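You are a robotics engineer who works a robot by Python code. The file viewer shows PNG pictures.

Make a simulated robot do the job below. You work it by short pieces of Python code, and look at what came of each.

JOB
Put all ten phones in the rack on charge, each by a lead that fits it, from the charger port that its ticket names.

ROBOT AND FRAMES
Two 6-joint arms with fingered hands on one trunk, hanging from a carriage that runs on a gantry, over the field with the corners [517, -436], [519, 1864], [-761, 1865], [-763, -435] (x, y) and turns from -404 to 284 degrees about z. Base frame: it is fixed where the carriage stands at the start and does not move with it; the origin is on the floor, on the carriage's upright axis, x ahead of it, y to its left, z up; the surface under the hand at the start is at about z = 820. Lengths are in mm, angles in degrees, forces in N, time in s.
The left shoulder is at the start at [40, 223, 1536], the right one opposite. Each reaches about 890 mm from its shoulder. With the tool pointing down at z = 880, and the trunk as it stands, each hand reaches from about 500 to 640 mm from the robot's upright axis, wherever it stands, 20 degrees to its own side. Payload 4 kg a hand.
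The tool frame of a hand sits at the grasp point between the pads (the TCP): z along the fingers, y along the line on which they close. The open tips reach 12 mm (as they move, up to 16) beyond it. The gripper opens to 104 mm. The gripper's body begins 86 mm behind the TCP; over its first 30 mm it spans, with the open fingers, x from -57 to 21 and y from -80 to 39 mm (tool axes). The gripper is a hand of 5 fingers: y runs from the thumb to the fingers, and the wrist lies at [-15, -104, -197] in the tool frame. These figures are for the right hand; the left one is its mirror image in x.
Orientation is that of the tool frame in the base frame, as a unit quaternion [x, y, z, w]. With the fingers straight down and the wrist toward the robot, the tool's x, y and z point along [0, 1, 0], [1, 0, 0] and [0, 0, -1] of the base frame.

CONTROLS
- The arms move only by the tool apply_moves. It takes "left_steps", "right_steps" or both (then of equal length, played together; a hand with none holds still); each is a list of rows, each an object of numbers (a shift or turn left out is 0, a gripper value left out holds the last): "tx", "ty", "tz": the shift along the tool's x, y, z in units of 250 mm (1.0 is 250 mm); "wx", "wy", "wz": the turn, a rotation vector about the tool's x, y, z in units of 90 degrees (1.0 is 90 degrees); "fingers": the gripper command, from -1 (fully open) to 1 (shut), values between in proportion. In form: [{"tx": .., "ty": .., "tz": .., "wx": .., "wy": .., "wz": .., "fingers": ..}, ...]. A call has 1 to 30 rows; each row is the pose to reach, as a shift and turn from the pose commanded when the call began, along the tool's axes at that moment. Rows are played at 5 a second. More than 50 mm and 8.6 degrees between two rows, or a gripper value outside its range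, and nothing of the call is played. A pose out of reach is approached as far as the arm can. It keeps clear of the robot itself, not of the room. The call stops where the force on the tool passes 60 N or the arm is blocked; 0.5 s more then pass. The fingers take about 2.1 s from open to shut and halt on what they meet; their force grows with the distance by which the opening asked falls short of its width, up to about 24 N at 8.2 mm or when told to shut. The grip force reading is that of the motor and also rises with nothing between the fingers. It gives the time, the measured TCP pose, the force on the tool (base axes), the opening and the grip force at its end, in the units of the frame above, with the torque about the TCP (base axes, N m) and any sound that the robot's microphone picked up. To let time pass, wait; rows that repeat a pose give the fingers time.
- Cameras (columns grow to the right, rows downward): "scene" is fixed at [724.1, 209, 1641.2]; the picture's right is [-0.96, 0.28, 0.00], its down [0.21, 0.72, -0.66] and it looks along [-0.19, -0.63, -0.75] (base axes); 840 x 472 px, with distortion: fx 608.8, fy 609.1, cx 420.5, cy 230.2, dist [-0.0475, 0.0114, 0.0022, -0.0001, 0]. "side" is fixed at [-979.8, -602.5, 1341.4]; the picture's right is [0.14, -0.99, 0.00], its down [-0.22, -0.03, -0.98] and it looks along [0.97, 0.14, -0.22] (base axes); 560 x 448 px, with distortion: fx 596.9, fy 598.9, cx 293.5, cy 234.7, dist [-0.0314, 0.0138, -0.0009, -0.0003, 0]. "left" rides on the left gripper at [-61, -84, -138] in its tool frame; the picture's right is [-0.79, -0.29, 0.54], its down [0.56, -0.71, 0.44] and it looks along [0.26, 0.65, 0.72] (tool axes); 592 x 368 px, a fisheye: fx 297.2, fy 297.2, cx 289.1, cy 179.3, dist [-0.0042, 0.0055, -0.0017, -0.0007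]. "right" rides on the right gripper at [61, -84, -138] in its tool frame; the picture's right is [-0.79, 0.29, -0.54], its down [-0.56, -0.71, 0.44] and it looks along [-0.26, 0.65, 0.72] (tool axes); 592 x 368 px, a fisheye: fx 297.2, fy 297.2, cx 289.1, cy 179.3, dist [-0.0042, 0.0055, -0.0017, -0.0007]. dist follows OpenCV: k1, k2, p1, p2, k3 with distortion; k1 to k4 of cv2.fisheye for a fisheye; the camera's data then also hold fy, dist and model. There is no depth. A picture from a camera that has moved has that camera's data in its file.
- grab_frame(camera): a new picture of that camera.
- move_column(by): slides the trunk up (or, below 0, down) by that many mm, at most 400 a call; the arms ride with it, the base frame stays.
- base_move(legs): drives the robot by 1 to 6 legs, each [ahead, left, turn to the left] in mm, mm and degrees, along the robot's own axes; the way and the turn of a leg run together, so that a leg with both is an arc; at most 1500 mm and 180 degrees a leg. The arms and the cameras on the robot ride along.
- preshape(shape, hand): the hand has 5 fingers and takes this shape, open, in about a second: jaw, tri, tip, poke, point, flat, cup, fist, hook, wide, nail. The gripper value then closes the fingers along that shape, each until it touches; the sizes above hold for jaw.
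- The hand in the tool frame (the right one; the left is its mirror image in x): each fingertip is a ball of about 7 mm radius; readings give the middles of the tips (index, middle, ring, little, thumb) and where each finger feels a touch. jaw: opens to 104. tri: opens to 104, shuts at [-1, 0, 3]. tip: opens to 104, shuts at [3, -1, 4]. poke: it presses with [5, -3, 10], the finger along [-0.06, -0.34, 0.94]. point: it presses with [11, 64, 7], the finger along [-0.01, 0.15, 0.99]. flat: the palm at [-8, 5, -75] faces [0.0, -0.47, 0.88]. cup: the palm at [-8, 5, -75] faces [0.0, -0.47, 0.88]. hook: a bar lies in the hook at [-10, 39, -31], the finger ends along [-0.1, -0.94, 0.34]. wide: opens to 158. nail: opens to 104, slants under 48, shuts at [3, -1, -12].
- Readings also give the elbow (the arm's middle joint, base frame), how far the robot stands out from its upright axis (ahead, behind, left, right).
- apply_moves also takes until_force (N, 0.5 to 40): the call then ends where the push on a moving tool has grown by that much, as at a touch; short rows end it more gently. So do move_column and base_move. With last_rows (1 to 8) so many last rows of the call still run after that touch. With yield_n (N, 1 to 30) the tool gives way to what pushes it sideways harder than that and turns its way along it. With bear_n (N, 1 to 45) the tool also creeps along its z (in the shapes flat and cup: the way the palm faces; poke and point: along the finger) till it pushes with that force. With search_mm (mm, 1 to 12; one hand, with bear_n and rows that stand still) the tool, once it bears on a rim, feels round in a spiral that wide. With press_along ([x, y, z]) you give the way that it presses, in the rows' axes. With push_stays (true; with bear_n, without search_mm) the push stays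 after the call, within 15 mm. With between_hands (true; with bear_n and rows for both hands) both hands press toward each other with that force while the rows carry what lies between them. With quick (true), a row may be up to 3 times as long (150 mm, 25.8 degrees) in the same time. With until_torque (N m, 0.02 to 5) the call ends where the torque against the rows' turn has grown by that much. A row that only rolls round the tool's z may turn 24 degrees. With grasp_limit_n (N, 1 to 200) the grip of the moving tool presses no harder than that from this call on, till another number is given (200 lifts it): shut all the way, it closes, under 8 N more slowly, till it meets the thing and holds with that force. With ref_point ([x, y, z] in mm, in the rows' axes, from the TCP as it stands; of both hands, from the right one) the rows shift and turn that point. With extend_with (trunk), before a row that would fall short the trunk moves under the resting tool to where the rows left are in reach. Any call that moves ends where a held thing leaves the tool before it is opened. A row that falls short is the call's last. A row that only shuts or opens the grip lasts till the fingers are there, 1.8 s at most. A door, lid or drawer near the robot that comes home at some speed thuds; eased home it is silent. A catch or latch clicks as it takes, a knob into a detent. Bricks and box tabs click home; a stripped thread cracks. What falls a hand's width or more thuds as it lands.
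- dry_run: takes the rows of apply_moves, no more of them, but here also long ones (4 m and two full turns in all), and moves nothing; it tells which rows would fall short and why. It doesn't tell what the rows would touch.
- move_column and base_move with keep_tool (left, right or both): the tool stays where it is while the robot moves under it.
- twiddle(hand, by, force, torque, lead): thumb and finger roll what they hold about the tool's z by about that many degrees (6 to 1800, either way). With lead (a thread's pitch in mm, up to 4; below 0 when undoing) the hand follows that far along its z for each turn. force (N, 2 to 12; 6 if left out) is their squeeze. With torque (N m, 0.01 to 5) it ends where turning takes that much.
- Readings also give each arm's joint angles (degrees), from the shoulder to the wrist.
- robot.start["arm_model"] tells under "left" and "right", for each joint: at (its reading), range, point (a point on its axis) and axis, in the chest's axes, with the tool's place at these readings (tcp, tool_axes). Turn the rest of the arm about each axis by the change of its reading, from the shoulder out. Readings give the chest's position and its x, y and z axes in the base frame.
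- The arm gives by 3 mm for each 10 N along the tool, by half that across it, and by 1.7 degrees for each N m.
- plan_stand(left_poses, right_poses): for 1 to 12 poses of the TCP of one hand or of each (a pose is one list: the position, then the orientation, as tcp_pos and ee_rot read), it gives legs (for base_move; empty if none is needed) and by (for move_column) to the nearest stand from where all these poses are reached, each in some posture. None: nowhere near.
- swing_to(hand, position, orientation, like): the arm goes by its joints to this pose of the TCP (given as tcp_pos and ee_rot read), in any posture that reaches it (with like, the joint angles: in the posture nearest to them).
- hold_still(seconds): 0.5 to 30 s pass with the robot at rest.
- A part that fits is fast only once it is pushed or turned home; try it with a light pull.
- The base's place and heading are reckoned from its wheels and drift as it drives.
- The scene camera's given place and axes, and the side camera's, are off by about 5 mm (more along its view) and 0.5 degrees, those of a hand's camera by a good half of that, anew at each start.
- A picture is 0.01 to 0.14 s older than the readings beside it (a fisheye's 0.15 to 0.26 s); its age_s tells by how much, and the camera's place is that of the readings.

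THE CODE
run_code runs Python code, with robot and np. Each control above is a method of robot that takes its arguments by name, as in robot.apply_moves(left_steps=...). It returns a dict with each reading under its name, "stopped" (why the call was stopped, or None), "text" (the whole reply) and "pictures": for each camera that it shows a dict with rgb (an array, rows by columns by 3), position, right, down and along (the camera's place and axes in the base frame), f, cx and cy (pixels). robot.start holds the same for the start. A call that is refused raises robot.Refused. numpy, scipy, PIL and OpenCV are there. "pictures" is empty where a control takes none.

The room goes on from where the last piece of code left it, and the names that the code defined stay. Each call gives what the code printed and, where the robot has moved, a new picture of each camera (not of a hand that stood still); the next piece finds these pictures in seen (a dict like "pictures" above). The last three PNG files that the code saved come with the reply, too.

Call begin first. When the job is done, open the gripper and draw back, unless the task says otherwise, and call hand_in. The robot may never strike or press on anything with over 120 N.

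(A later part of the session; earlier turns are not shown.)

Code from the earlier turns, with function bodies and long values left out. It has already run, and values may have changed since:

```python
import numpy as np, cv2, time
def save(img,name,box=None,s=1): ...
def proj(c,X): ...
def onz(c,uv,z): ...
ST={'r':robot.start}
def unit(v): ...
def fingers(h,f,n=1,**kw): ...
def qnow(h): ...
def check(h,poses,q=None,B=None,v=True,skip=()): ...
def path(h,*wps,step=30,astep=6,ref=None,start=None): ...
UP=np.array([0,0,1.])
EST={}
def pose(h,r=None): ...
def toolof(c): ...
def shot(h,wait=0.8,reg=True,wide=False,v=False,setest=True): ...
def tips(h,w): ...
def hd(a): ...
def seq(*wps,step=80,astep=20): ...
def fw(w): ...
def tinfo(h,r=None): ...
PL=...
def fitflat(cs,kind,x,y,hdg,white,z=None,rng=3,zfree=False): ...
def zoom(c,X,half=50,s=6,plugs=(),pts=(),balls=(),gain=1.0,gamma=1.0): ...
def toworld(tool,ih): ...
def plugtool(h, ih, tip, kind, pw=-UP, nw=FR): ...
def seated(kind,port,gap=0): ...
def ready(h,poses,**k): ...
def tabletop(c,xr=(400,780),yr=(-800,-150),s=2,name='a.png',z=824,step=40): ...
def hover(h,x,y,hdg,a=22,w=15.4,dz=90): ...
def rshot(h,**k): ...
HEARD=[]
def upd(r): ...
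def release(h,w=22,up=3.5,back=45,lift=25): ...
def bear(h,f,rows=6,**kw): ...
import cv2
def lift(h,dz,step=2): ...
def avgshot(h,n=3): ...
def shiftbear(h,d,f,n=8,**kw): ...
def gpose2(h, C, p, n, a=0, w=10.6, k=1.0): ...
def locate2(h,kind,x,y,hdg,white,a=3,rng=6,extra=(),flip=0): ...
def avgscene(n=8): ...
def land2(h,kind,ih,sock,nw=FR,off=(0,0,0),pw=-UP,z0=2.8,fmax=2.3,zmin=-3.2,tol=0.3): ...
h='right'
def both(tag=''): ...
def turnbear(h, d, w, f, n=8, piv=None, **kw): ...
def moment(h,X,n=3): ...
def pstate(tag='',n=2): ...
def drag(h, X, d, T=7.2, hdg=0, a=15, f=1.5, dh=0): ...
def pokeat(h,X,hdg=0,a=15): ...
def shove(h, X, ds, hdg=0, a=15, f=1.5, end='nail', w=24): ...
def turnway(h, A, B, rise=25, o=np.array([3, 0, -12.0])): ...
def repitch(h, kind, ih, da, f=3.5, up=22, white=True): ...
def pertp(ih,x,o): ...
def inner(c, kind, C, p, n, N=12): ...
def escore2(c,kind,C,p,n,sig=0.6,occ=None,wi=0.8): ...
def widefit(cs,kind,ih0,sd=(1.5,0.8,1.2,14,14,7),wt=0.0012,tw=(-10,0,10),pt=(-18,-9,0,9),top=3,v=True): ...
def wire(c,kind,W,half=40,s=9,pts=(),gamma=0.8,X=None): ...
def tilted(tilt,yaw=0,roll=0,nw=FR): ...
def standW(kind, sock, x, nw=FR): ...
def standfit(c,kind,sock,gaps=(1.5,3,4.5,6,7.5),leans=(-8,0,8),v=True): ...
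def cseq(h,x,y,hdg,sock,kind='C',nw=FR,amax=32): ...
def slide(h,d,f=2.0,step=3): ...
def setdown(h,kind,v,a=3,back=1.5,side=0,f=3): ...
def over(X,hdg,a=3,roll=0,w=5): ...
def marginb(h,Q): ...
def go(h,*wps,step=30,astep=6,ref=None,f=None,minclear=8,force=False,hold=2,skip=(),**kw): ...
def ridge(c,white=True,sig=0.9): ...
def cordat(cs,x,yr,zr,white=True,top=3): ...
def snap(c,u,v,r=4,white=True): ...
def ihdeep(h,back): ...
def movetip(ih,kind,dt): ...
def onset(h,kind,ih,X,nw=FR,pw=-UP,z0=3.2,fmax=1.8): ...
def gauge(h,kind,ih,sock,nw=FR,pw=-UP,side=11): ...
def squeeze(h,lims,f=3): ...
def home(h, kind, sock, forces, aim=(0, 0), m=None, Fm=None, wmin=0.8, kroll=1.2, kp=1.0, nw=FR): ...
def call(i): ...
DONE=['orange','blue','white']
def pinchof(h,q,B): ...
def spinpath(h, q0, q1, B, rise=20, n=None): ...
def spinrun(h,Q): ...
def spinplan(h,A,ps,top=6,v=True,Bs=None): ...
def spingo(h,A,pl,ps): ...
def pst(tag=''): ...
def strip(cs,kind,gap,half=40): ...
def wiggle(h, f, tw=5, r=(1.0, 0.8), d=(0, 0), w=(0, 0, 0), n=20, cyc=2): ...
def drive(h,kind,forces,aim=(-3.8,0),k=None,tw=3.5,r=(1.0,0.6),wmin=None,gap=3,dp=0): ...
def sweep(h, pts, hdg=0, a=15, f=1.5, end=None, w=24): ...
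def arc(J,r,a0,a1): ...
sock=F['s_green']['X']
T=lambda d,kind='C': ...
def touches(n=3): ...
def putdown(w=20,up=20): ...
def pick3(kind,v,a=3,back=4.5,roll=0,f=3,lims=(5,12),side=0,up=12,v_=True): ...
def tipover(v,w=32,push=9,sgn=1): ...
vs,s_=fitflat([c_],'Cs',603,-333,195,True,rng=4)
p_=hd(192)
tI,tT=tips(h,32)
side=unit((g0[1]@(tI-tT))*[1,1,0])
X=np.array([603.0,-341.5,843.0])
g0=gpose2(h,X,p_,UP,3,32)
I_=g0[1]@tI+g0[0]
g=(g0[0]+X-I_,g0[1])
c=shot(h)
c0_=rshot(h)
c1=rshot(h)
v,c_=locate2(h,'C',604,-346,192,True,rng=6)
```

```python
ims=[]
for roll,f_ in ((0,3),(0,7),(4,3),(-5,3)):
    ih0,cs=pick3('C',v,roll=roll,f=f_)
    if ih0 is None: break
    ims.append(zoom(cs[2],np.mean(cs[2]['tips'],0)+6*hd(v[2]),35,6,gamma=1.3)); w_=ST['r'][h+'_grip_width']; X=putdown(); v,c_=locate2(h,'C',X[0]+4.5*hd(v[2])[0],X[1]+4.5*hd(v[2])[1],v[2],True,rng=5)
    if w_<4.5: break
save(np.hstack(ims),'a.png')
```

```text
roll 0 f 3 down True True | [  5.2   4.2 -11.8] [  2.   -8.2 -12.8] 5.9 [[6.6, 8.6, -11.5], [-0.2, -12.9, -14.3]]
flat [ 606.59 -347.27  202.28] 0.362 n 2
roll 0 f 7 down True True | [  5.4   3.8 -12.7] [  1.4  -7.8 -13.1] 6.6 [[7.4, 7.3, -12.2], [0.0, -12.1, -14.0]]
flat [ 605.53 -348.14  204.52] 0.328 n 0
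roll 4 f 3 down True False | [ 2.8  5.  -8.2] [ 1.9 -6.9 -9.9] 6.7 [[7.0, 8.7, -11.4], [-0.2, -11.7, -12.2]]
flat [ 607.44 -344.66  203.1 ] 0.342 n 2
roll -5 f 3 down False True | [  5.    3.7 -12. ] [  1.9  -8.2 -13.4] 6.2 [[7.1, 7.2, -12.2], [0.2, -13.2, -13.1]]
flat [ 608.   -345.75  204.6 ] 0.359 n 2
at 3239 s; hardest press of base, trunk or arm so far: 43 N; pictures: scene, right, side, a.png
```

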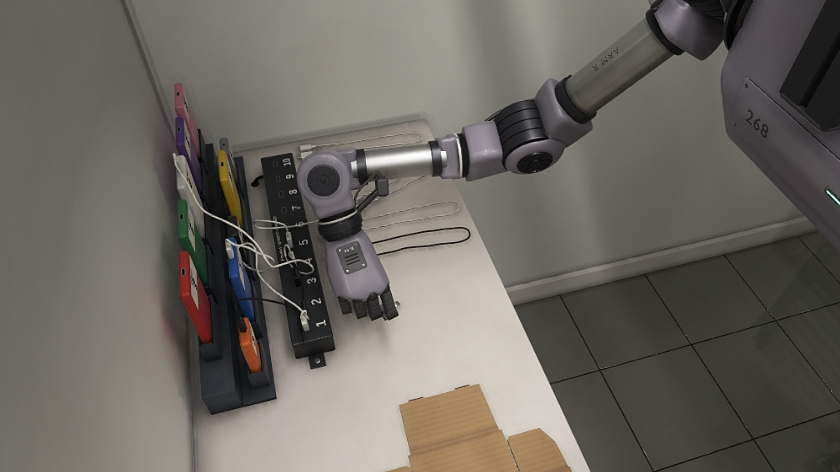

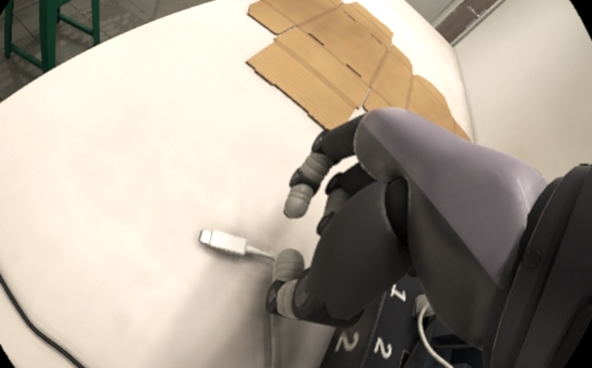

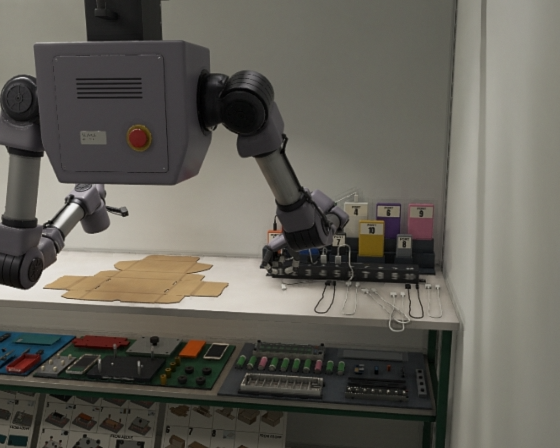

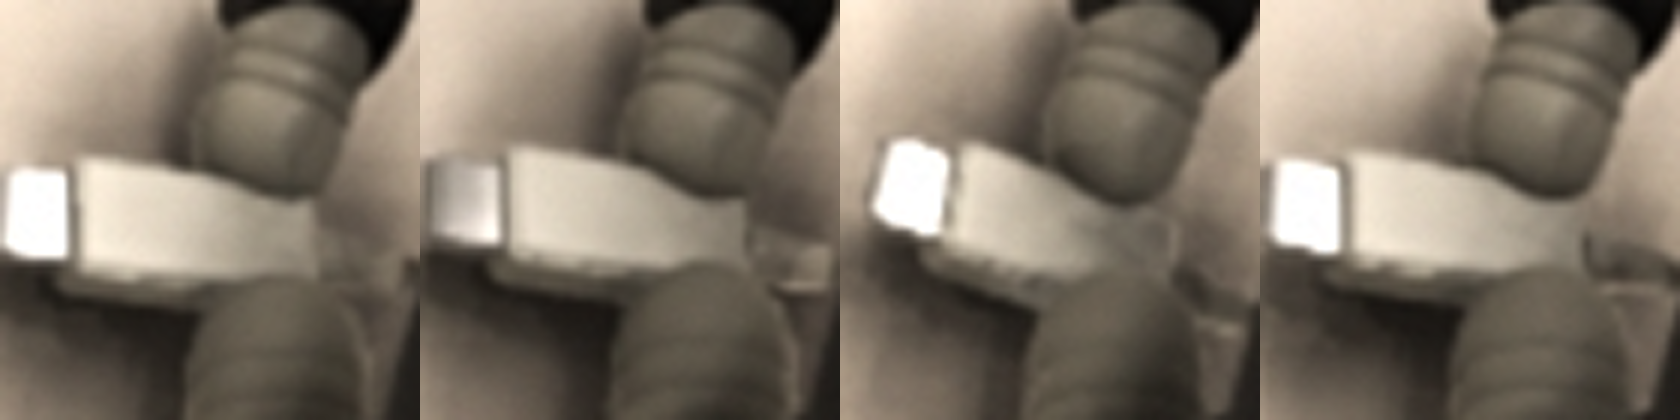

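```python
ih0,cs=pick3('C',v,roll=-2,f=7,back=4); tI_,tT_,w_,_=touches()
if ih0 is not None and tI_[2]<-11.3 and w_>4.5:
    ih=(np.array([8.0,-4.0,-11.0]),unit([0.94,-0.33,0.03]),unit([0.03,0,-1.0])); pw,nw=tilted(4); T=lambda d,kind='C':plugtool(h,ih,sock+np.array(d,float),kind,pw,nw)
    p_,R_=pose(h); up_=(p_+[20,-20,130],R_)
    go(h,(p_+[0,0,25],R_),up_,T([-190,20,70]),step=20,astep=5,minclear=-5); c1=rshot(h,wide=True)
    go(h,T([-70,0,70]),T([-12,0,40]),step=15,astep=5); c2=avgshot(h); s1=avgscene(); print(c2['n'],*touches())
    ih=widefit([c2],'C',ih,sd=(2,1,1.0,7,7,6),pt=(-8,0,8),tw=(-8,0,8)); print(ih)
    save(np.hstack([wire(c2,'C',toworld(toolof(c2),ih),40,8),cv2.resize(s1['rgb'][140:340,150:350],(640,640),interpolation=cv2.INTER_CUBIC)]),'a.png')
```

```text
roll -2 f 7 down True True | [  5.9   5.7 -13. ] [  2.   -6.2 -13.6] 9.2 [[6.9, 10.0, -13.3], [0.8, -11.0, -14.9]]
14 [  5.1   6.  -12.8] [  1.1  -4.6 -13.8] 8.5 [[6.9, 10.0, -13.3], [0.2, -10.4, -13.4]]
 wide [(0.228, [-1.0, -1.0, 0.7, -0.8, 9.6, -1.5]), (0.221, [-0.2, -0.2, 0.9, -13.9, 2.9, 0.3]), (0.205, [1.5, -0.7, 0.2, -5.5, -6.4, 4.8])]
(array([  7.36,  -2.53, -10.82]), array([ 0.93, -0.3 ,  0.2 ]), array([ 0.18, -0.07, -0.98]))
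at 3267 s; hardest press of base, trunk or arm so far: 43 N; pictures: scene, right, side, a.png
```

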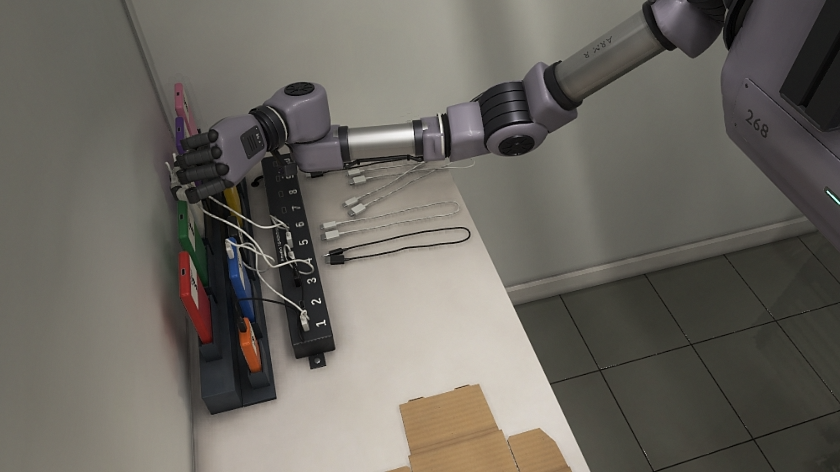

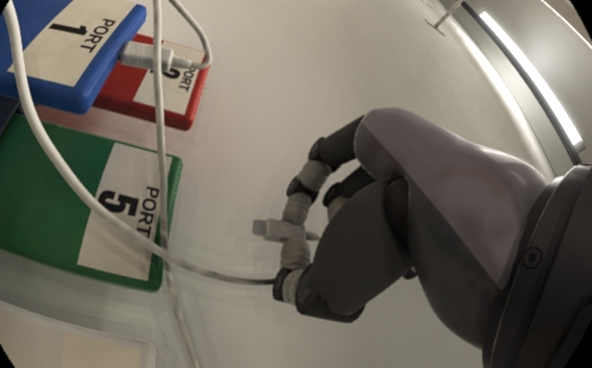

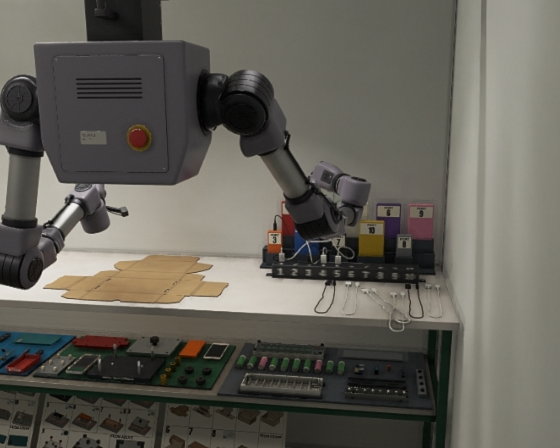

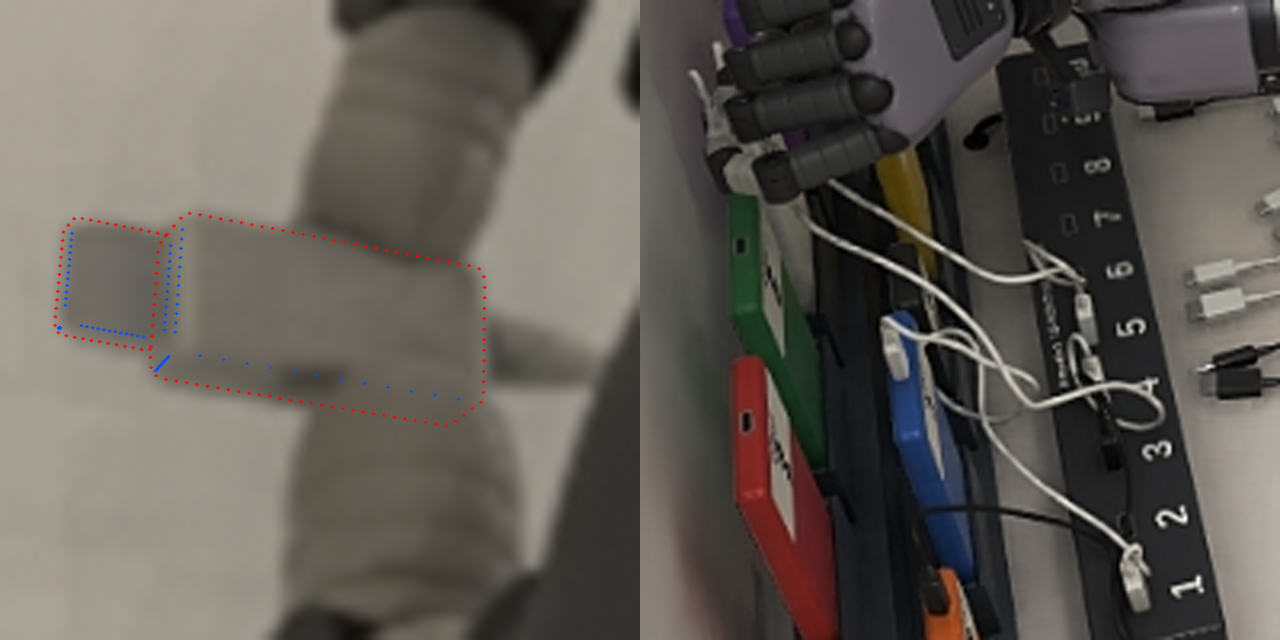

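```python
pw,nw=tilted(1); go(h,T([-5,11,12]),step=8,minclear=-6)
ih=gauge(h,'C',ih,sock,nw,pw); print(ih)
c_,e,d,tot=land2(h,'C',ih,sock,nw,off=(0,-0.3,0),pw=pw); cs=[pst('landed')]; n0=len(HEARD); k=cs[-1]
wiggle(h,5,tw=3,r=(1.2,0.8),d=(-0.6,0)); cs.append(pst('wig')); print(ST['r'][h+'_touch'])
strip(cs,'C',6,32); print(HEARD[n0:])
```

```text
onset [(1.46, -0.29), (1.44, -0.01), (0.42, 0.09), (-0.51, 0.13), (-0.97, 2.07)] -> -0.1
 tip is really off by [0.47 0.2  0.1 ] ray [0.9  0.38 0.19]
(array([  7.26,  -2.45, -10.74]), array([ 0.93, -0.29,  0.22]), array([ 0.2 , -0.07, -0.98]))
 land [ 0.  -0.3] 6 [([0.4, -0.9, -0.3], [0.1, -0.0, 1.1]), ([0.5, -1.0, -1.2], [0.4, 0.2, 1.4]), ([0.7, -0.9, -1.6], [-0.1, 0.4, 2.1]), ([1.1, -0.7, -2.1], [-0.0, 1.0, 4.1])] d -0.9
landed pinch [-0.5  0.4 21.4] F [-0.1  0.7  3.5] yaw 3.1 roll -3.7 pitch 14 w 8.4 n 9
wig pinch [-1.1  0.7 20.5] F [-0.2  1.5  4.9] yaw 3.2 roll -3.6 pitch 13 w 7.9 n 8
[[5.2, 6.4, -12.2], None, None, None, [1.2, -5.1, -13.8]]
[]
at 3302 s; hardest press of base, trunk or arm so far: 43 N; pictures: scene, right, left, side, a.png
```

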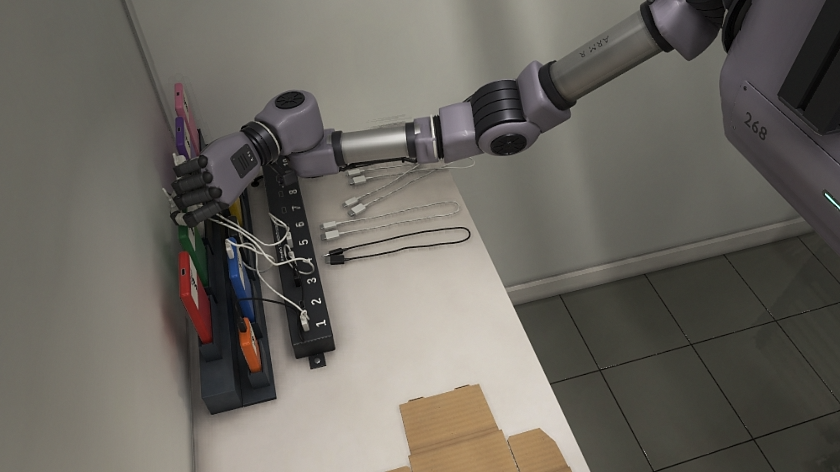

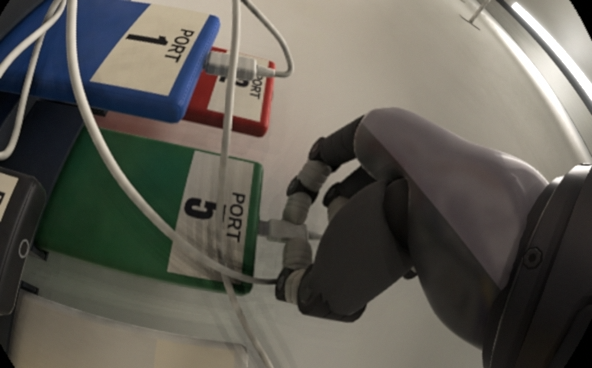

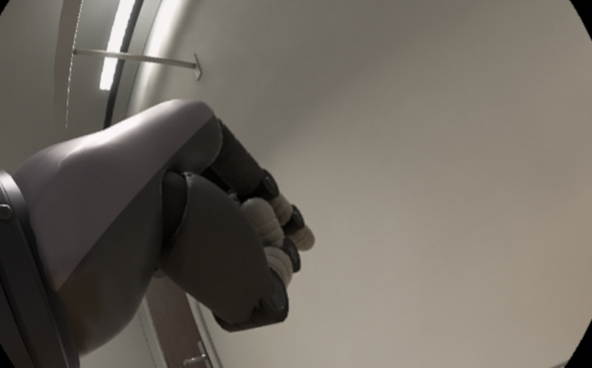

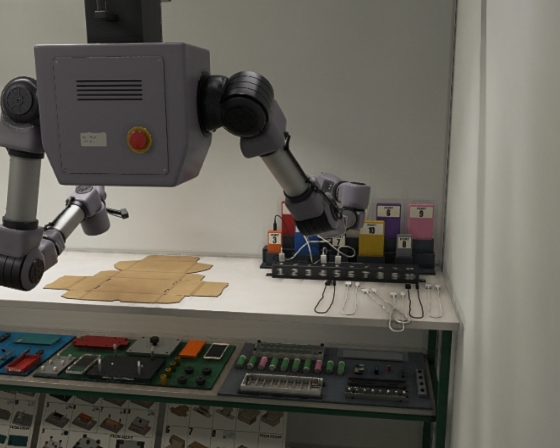

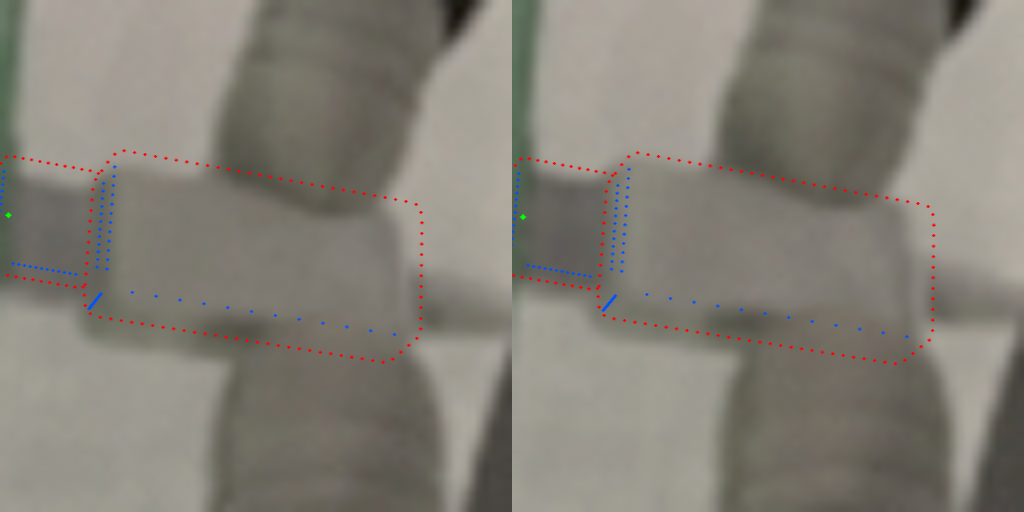

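```python
cs=[]; n0=len(HEARD)
wiggle(h,6.5,tw=3,r=(1.2,0.8),d=(-1.2,-0.8),w=(3,0,1.5)); cs.append(pst('6.5')); print(ST['r'][h+'_touch'])
k=cs[-1]
if ST['r'][h+'_grip_width']>4.5:
    wiggle(h,9,tw=3,r=(1.0,0.7),d=(-2.3-k['m'][0]-0.5,0),w=(np.clip(1.5*(k['Fm'][1]-0.5),-2,3),0,0)); cs.append(pst('9')); print(ST['r'][h+'_touch'])
strip(cs,'C',5,32); print(HEARD[n0:])
```

```text
6.5 pinch [-2.5 -0.4 18.8] F [-0.2  1.4  6.3] yaw 1.4 roll -0.6 pitch 13 w 8.0 n 7
[[4.6, 6.7, -12.9], None, None, None, [-0.3, -5.2, -13.9]]
9 pinch [-2.7  0.  16.9] F [-0.3  0.9  9.3] yaw -1.0 roll -2.6 pitch 13 w 8.0 n 9
[[5.9, 6.9, -12.6], None, None, None, [-0.1, -3.3, -13.7]]
[]
at 3313 s; hardest press of base, trunk or arm so far: 43 N; pictures: scene, right, side, a.png
```

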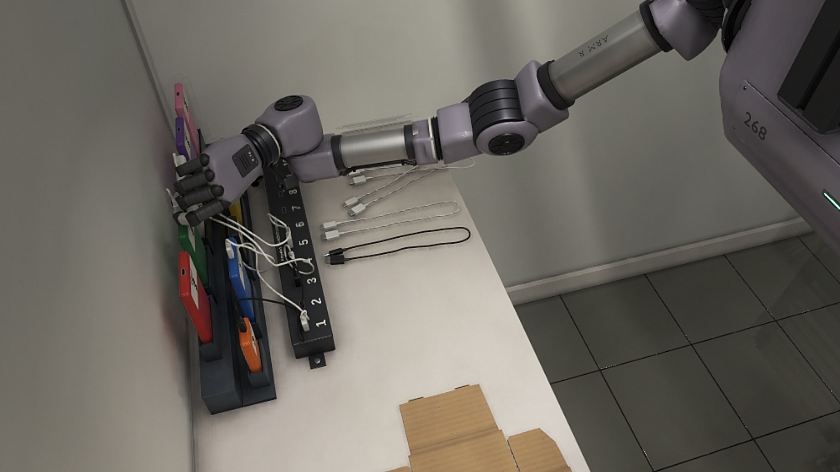

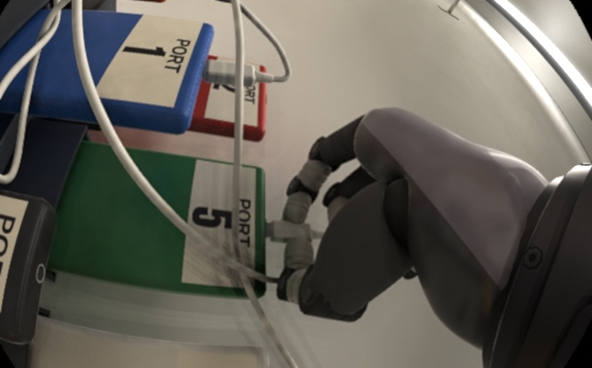

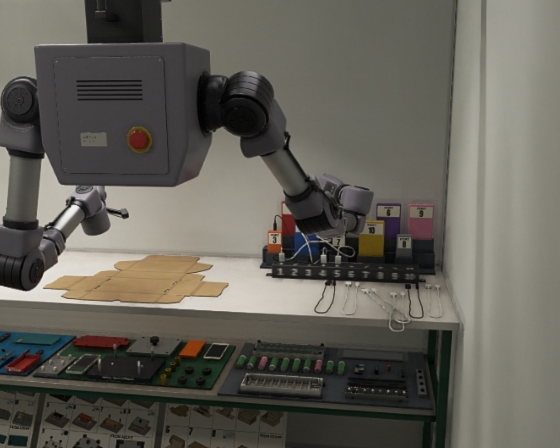

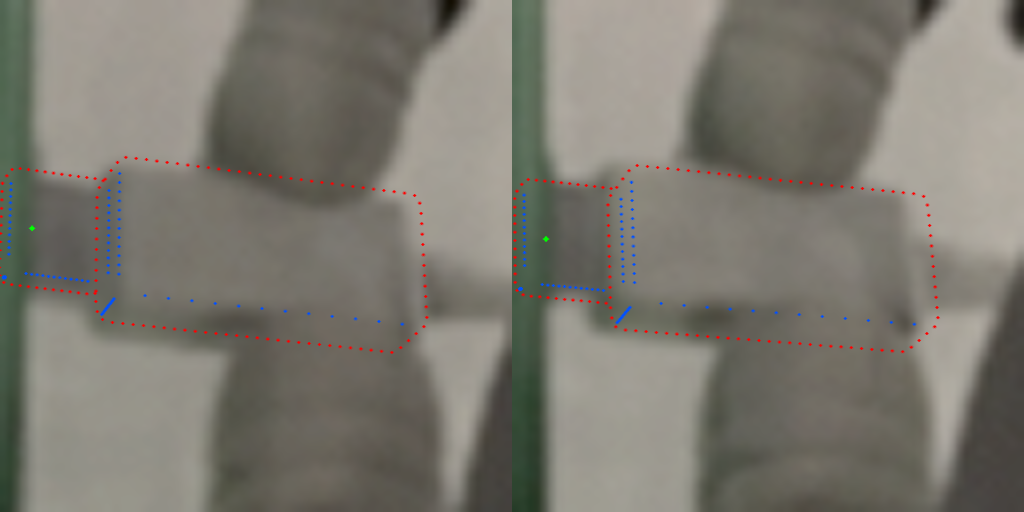

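```python
squeeze(h,(15,18),5); k=pst('sq')
ok=drive(h,'C',(10,12.5,15),aim=(-2.5,0),k=k,tw=2.5,r=(0.8,0.5),dp=2.5,gap=1.5)
```

```text
sq pinch [-2.6  1.2 17.4] F [-0.2  2.1  4.5] yaw 3.3 roll -3.0 pitch 14 w 7.3 n 7
>> heard: snap t 3320.4
10 pinch [-3.5  1.  13.4] F [-0.2  1.9  9.2] yaw 1.6 roll -5.5 pitch 16 w 6.9 n 11
at 3321 s; hardest press of base, trunk or arm so far: 43 N; pictures: scene, right, side, a.png
```

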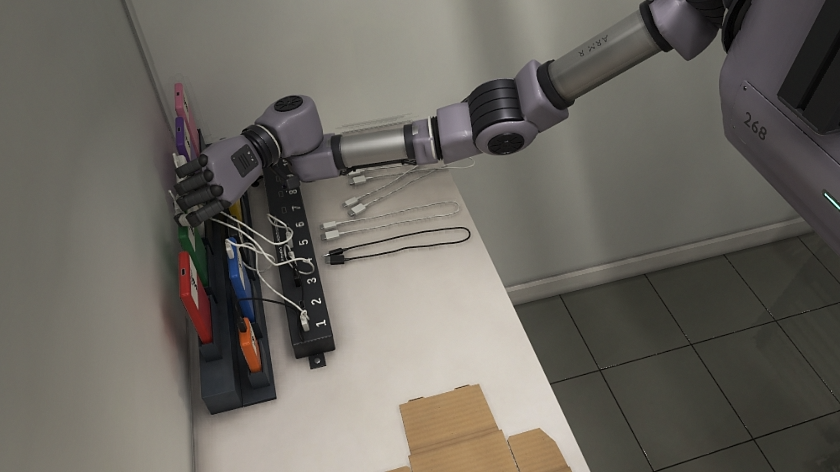

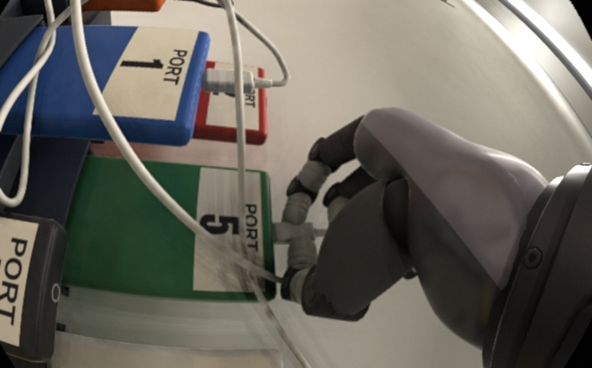

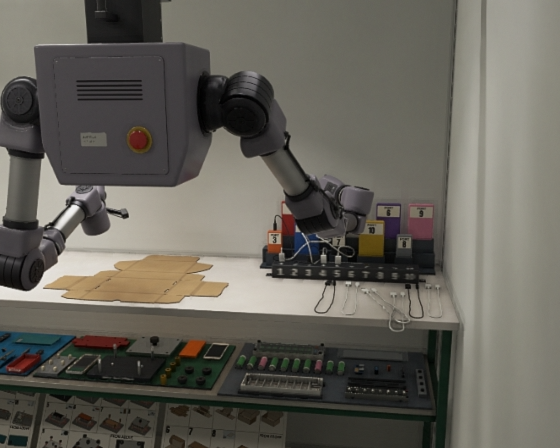

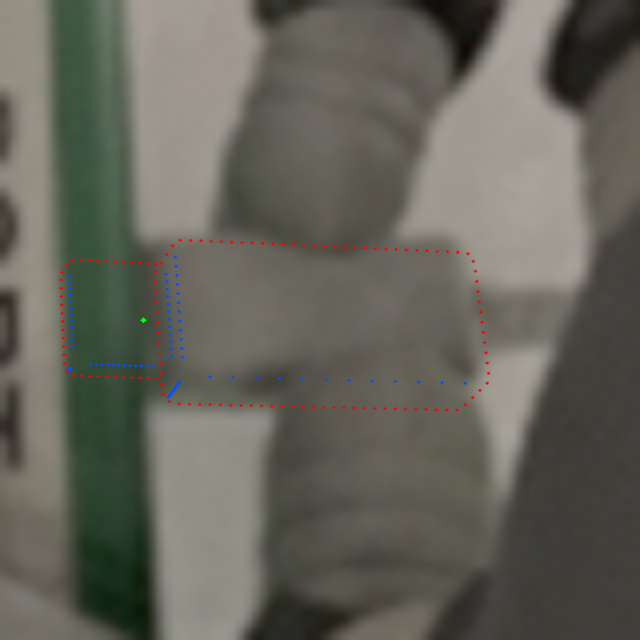

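```python
turnbear(h,(1.5,0.5),(0,3,0),2); release(h,w=16,up=1.0,back=45,lift=25); c2=avgshot(h,3); DONE.append('green')
p_,R_=pose(h); go(h,(p_+[-110,0,50],R_),minclear=0); s1=avgscene()
save(np.hstack([wire(c2,'C',seated('C',sock,1.0)[1:],40,10,[sock],0.8),cv2.resize(s1['rgb'][130:380,150:500],(1120,800),interpolation=cv2.INTER_CUBIC)]),'a.png'); print(HEARD[-2:])
```

```text
r w 16.4 g 0.0 F [-0.1, 1.04, 3.68] I [7.3, 15.1, -12.4] T [0.5, -15.9, -13.3] touch [None, None, None, None, [5.0, -39.9, -16.3]] [] 
[(2779.2, 'heard: snap'), (3320.4, 'heard: snap')]
at 3331 s; hardest press of base, trunk or arm so far: 43 N; pictures: scene, right, side, a.png
```

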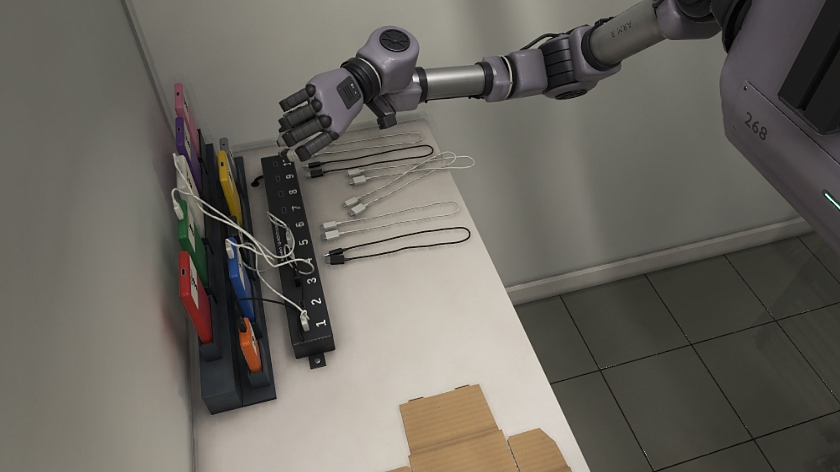

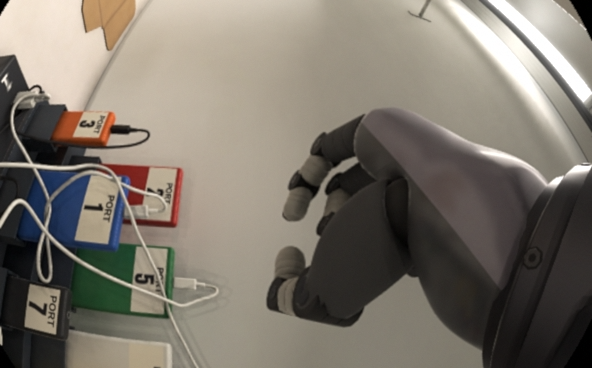

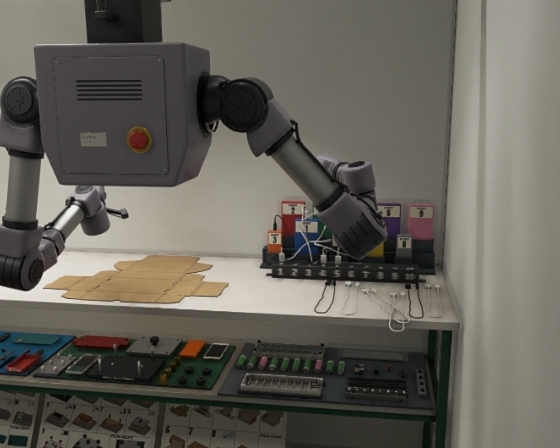

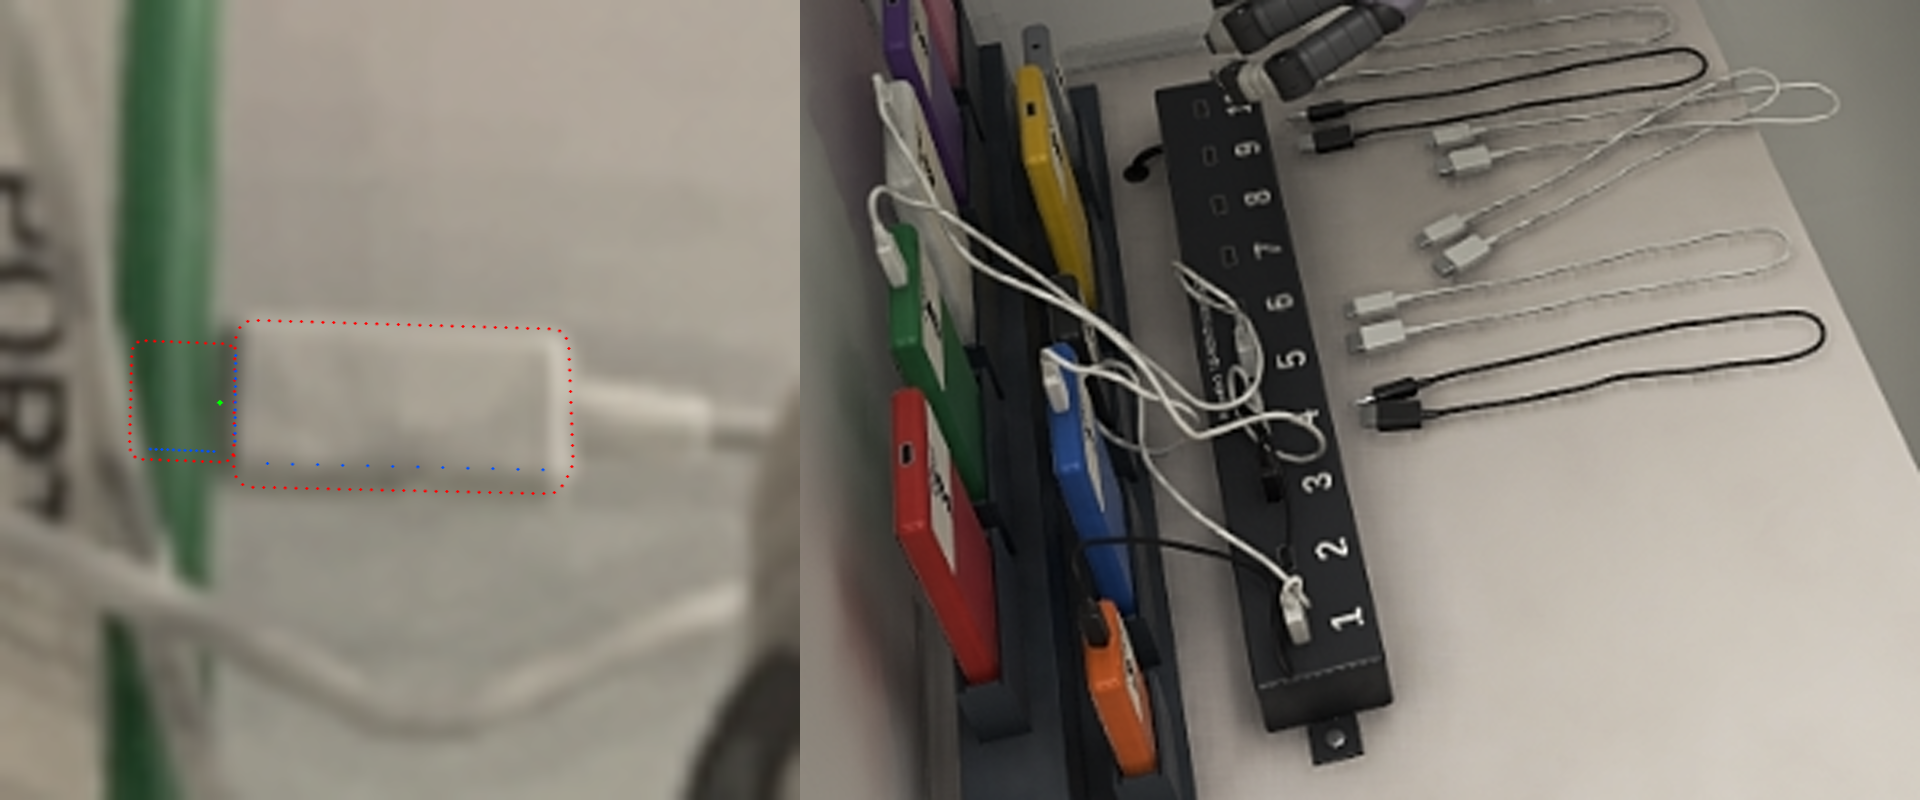

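```python
ps=seq(hover(h,650,-470,0,15,dz=110)[0],hover(h,645,-476,0,15)[1],hover(h,645,-400,0,15)[1],over((660,-410,828),0,35),over((660,-410,900),0,35),over((700,-290,875),-45,35))
c_=ready(h,ps); c_=avgshot(h); print(c_['n'],np.round(qnow(h)))
cs=shove(h,(644,-476.5),[(0,62)],hdg=0,end='tip',w=26)
g=gpose2(h,(668,-410,828),hd(0),UP,35,15.4); go(h,(g[0]+[-15,0,38],g[1]),minclear=0); c_=rshot(h)
v,s_=fitflat([c_],'A',668,-410,0,False,rng=6); print(v,s_,c_['n']); tinfo(h); print(ST['r'][h+'_fingertips'],tips(h,15.4))
tabletop(c_,xr=(560,720),yr=(-540,-340),s=4,step=20)
```

```text
stand 12 [ 200.  180. 1340.    0.] margin 12 clear 99 q5 59 [  1  45  89   7 -86 109] [ 23   7  65 -33 -97 160]
transit via 6 clear [93. 61.] cap [80. 60.]
reg n 23 rms 0.16 shift [ 1.84 -2.23  1.16] [-0.02  0.06  0.3 ]
drift yaw 0.06 at work [ 0.95 -0.51 -0.  ]
20 [ -0.  46.   0.  90.   8. -86. 110.]
 on [ 642.  -476.5  828.9] [ 0.11 -0.24  0.73] 6
 at [ 642.3 -415.2  828.3] [ 0.01 -0.45  0.65]
[ 662.03 -421.22  -47.98] 0.34639374206990053 17
r w 24.5 g 0.1 F [0.13, 0.07, -0.06] I [7.2, 19.1, 3.8] T [0.0, -20.5, 2.6] touch None [] 
[[7.2, 19.1, 3.8], [-9.1, -3.6, -46.5], [-25.9, -6.9, -56.4], [-42.0, -8.1, -62.4], [0.0, -20.5, 2.6]] (array([ 6.52, 14.1 ,  4.1 ]), array([  0.4, -15.5,   3.2]))
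at 3367 s; hardest press of base, trunk or arm so far: 43 N; pictures: scene, right, left, side, a.png
```

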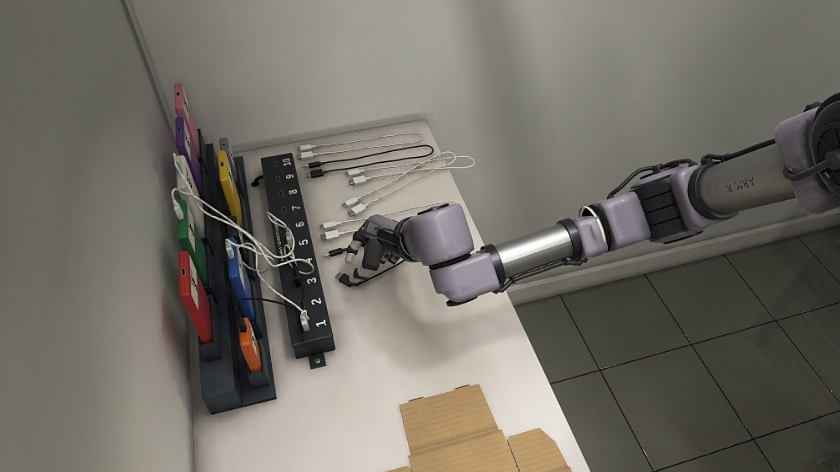

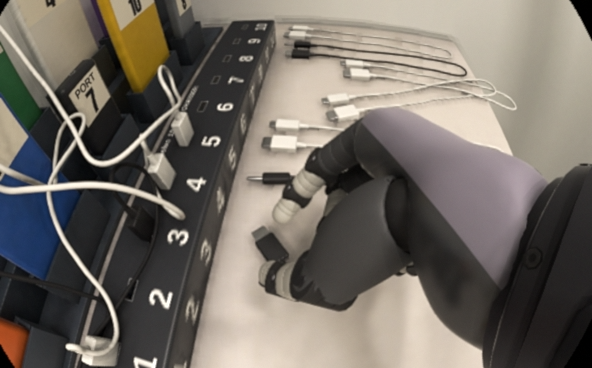

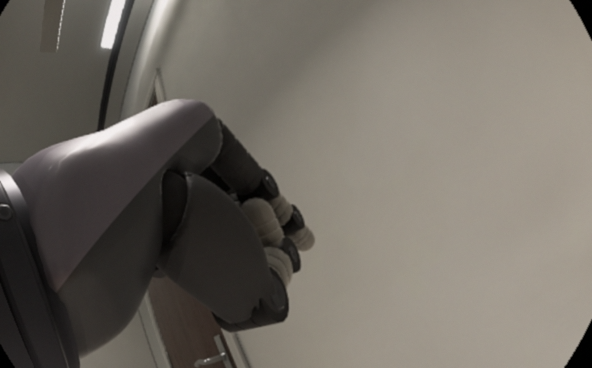

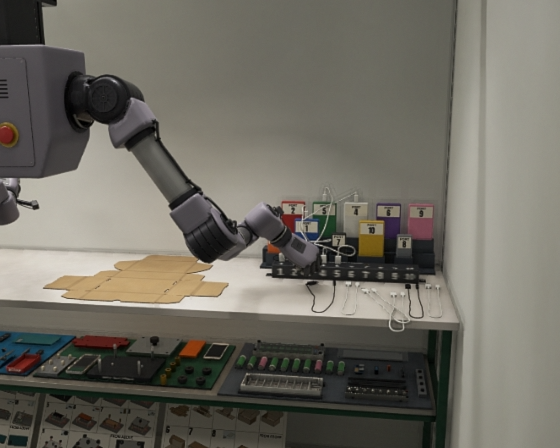

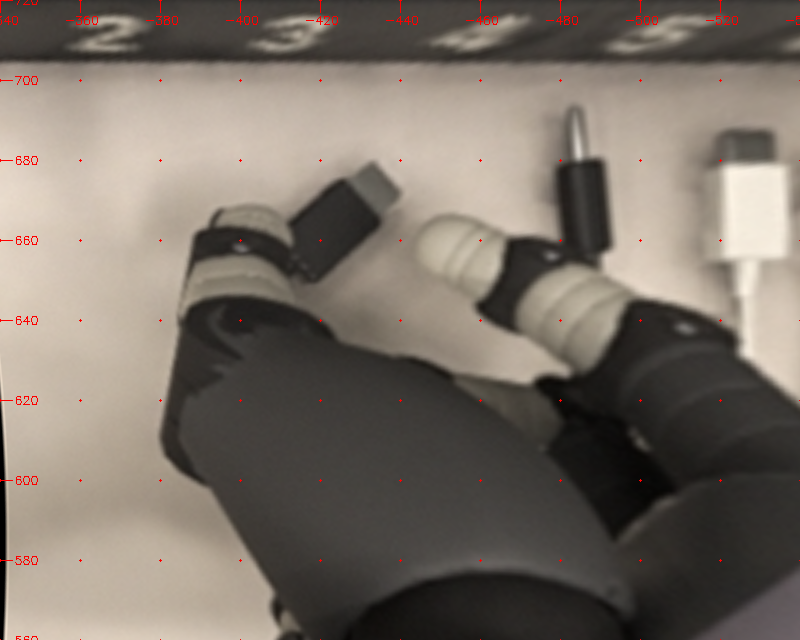

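```python
g=gpose2(h,(v[0],v[1],828),hd(v[2]),UP,35,15.4); print(check(h,path(h,(g[0]+[0,0,38],g[1]),g)))
go(h,(g[0]-20*hd(v[2])+[0,0,30],g[1]),minclear=0); c_=rshot(h); v,s_=fitflat([c_],'A',*v,False,rng=3); print(v,s_,c_['n'])
ih,cs=pick3('A',v,a=35,back=4,roll=0,f=6,lims=(4,6))
if ih is not None:
    print(ih); save(np.hstack([wire(k,'A',toworld(toolof(k),ih),45,6,gamma=0.6) for k in cs]),'a.png')
```

```text
{'n': 10, 'bad': None, 'margin': 15, 'jump': 5, 'clear': (8.4, 'charger', 9, 9), 'q': array([ 18.,  20.,   0.,  60., -24., -88., 157.])}
{'n': 10, 'bad': None, 'margin': 15, 'jump': 5, 'clear': (8.4, 'charger', 9, 9), 'q': array([ 18.,  20.,   0.,  60., -24., -88., 157.])}
[ 662.21 -421.33  -48.07] 0.366185572532218 6
STOPPED stopped in row 5 (right hand): the held thing left the tool; the commanded pose is now the measured one
Traceback (most recent call last):
  File "code371", line 3, in <module>
    ih,cs=pick3('A',v,a=35,back=4,roll=0,f=6,lims=(4,6))
          ~~~~~^^^^^^^^^^^^^^^^^^^^^^^^^^^^^^^^^^^^^^^^^
  File "code359", line 22, in pick3
    lift(h,up,4); c3=rshot(h); print('roll',roll,'f',f,'down',t[0] is not None,t[4] is not None,'|',*touches()); return ih0,[c1,c2,c3]
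                                                                                                     ~~~~~~~^^
  File "code359", line 4, in touches
    r=upd(robot.hold_still(seconds=0.5)); t=r[h+'_touch']; W_.append(r[h+'_grip_width']); P_.append(r[h+'_fingertips'])
                                            ~^^^^^^^^^^^^
KeyError: 'right_touch'
at 3384 s; hardest press of base, trunk or arm so far: 43 N; pictures: scene, right, side
```

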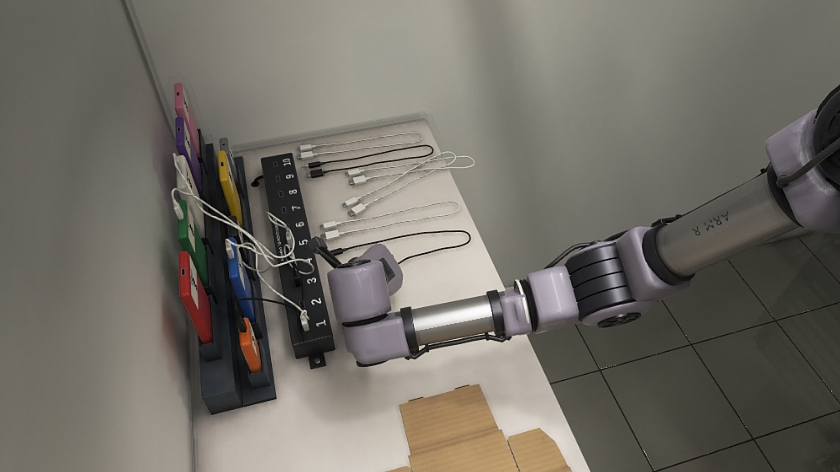

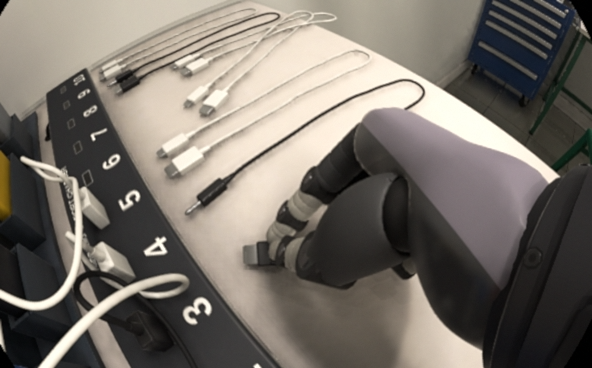

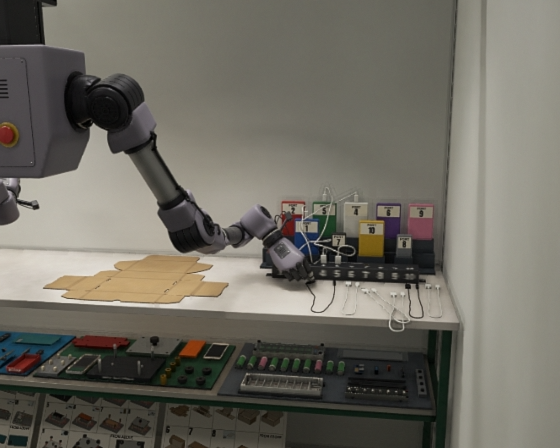

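```python
def touches(n=3):
    T_=[];I_=[];W_=[];P_=[]
    for i in range(n):
        r=upd(robot.hold_still(seconds=0.5)); t=r.get(h+'_touch') or [None]*5; W_.append(r[h+'_grip_width']); P_.append(r[h+'_fingertips'])
        if t[0] is not None: I_.append(t[0])
        if t[4] is not None: T_.append(t[4])
    P_=np.mean(P_,0); return (np.round(np.mean(I_,0),1) if I_ else None),(np.round(np.mean(T_,0),1) if T_ else None),round(float(np.mean(W_)),1),np.round(P_[[0,4]],1).tolist()
EST[h]=None; lift(h,8,4); fingers(h,fw(26),3)
g=gpose2(h,(v[0],v[1],828),hd(v[2]),UP,35,15.4); go(h,(g[0]-20*hd(v[2])+[0,0,30],g[1]),minclear=0); c_=rshot(h); v,s_=fitflat([c_],'A',*v,False,rng=4); print(v,s_,c_['n'])
W=(np.array([v[0],v[1],823.6]),hd(v[2]),UP); save(np.hstack([wire(c_,'A',W,45,8,gamma=0.6),zoom(c_,W[0],45,8,gamma=0.5)]),'a.png')
```

```text
[ 662.52 -418.91  -38.47] 0.3611200209231989 6
at 3388 s; hardest press of base, trunk or arm so far: 43 N; pictures: scene, right, side, a.png
```

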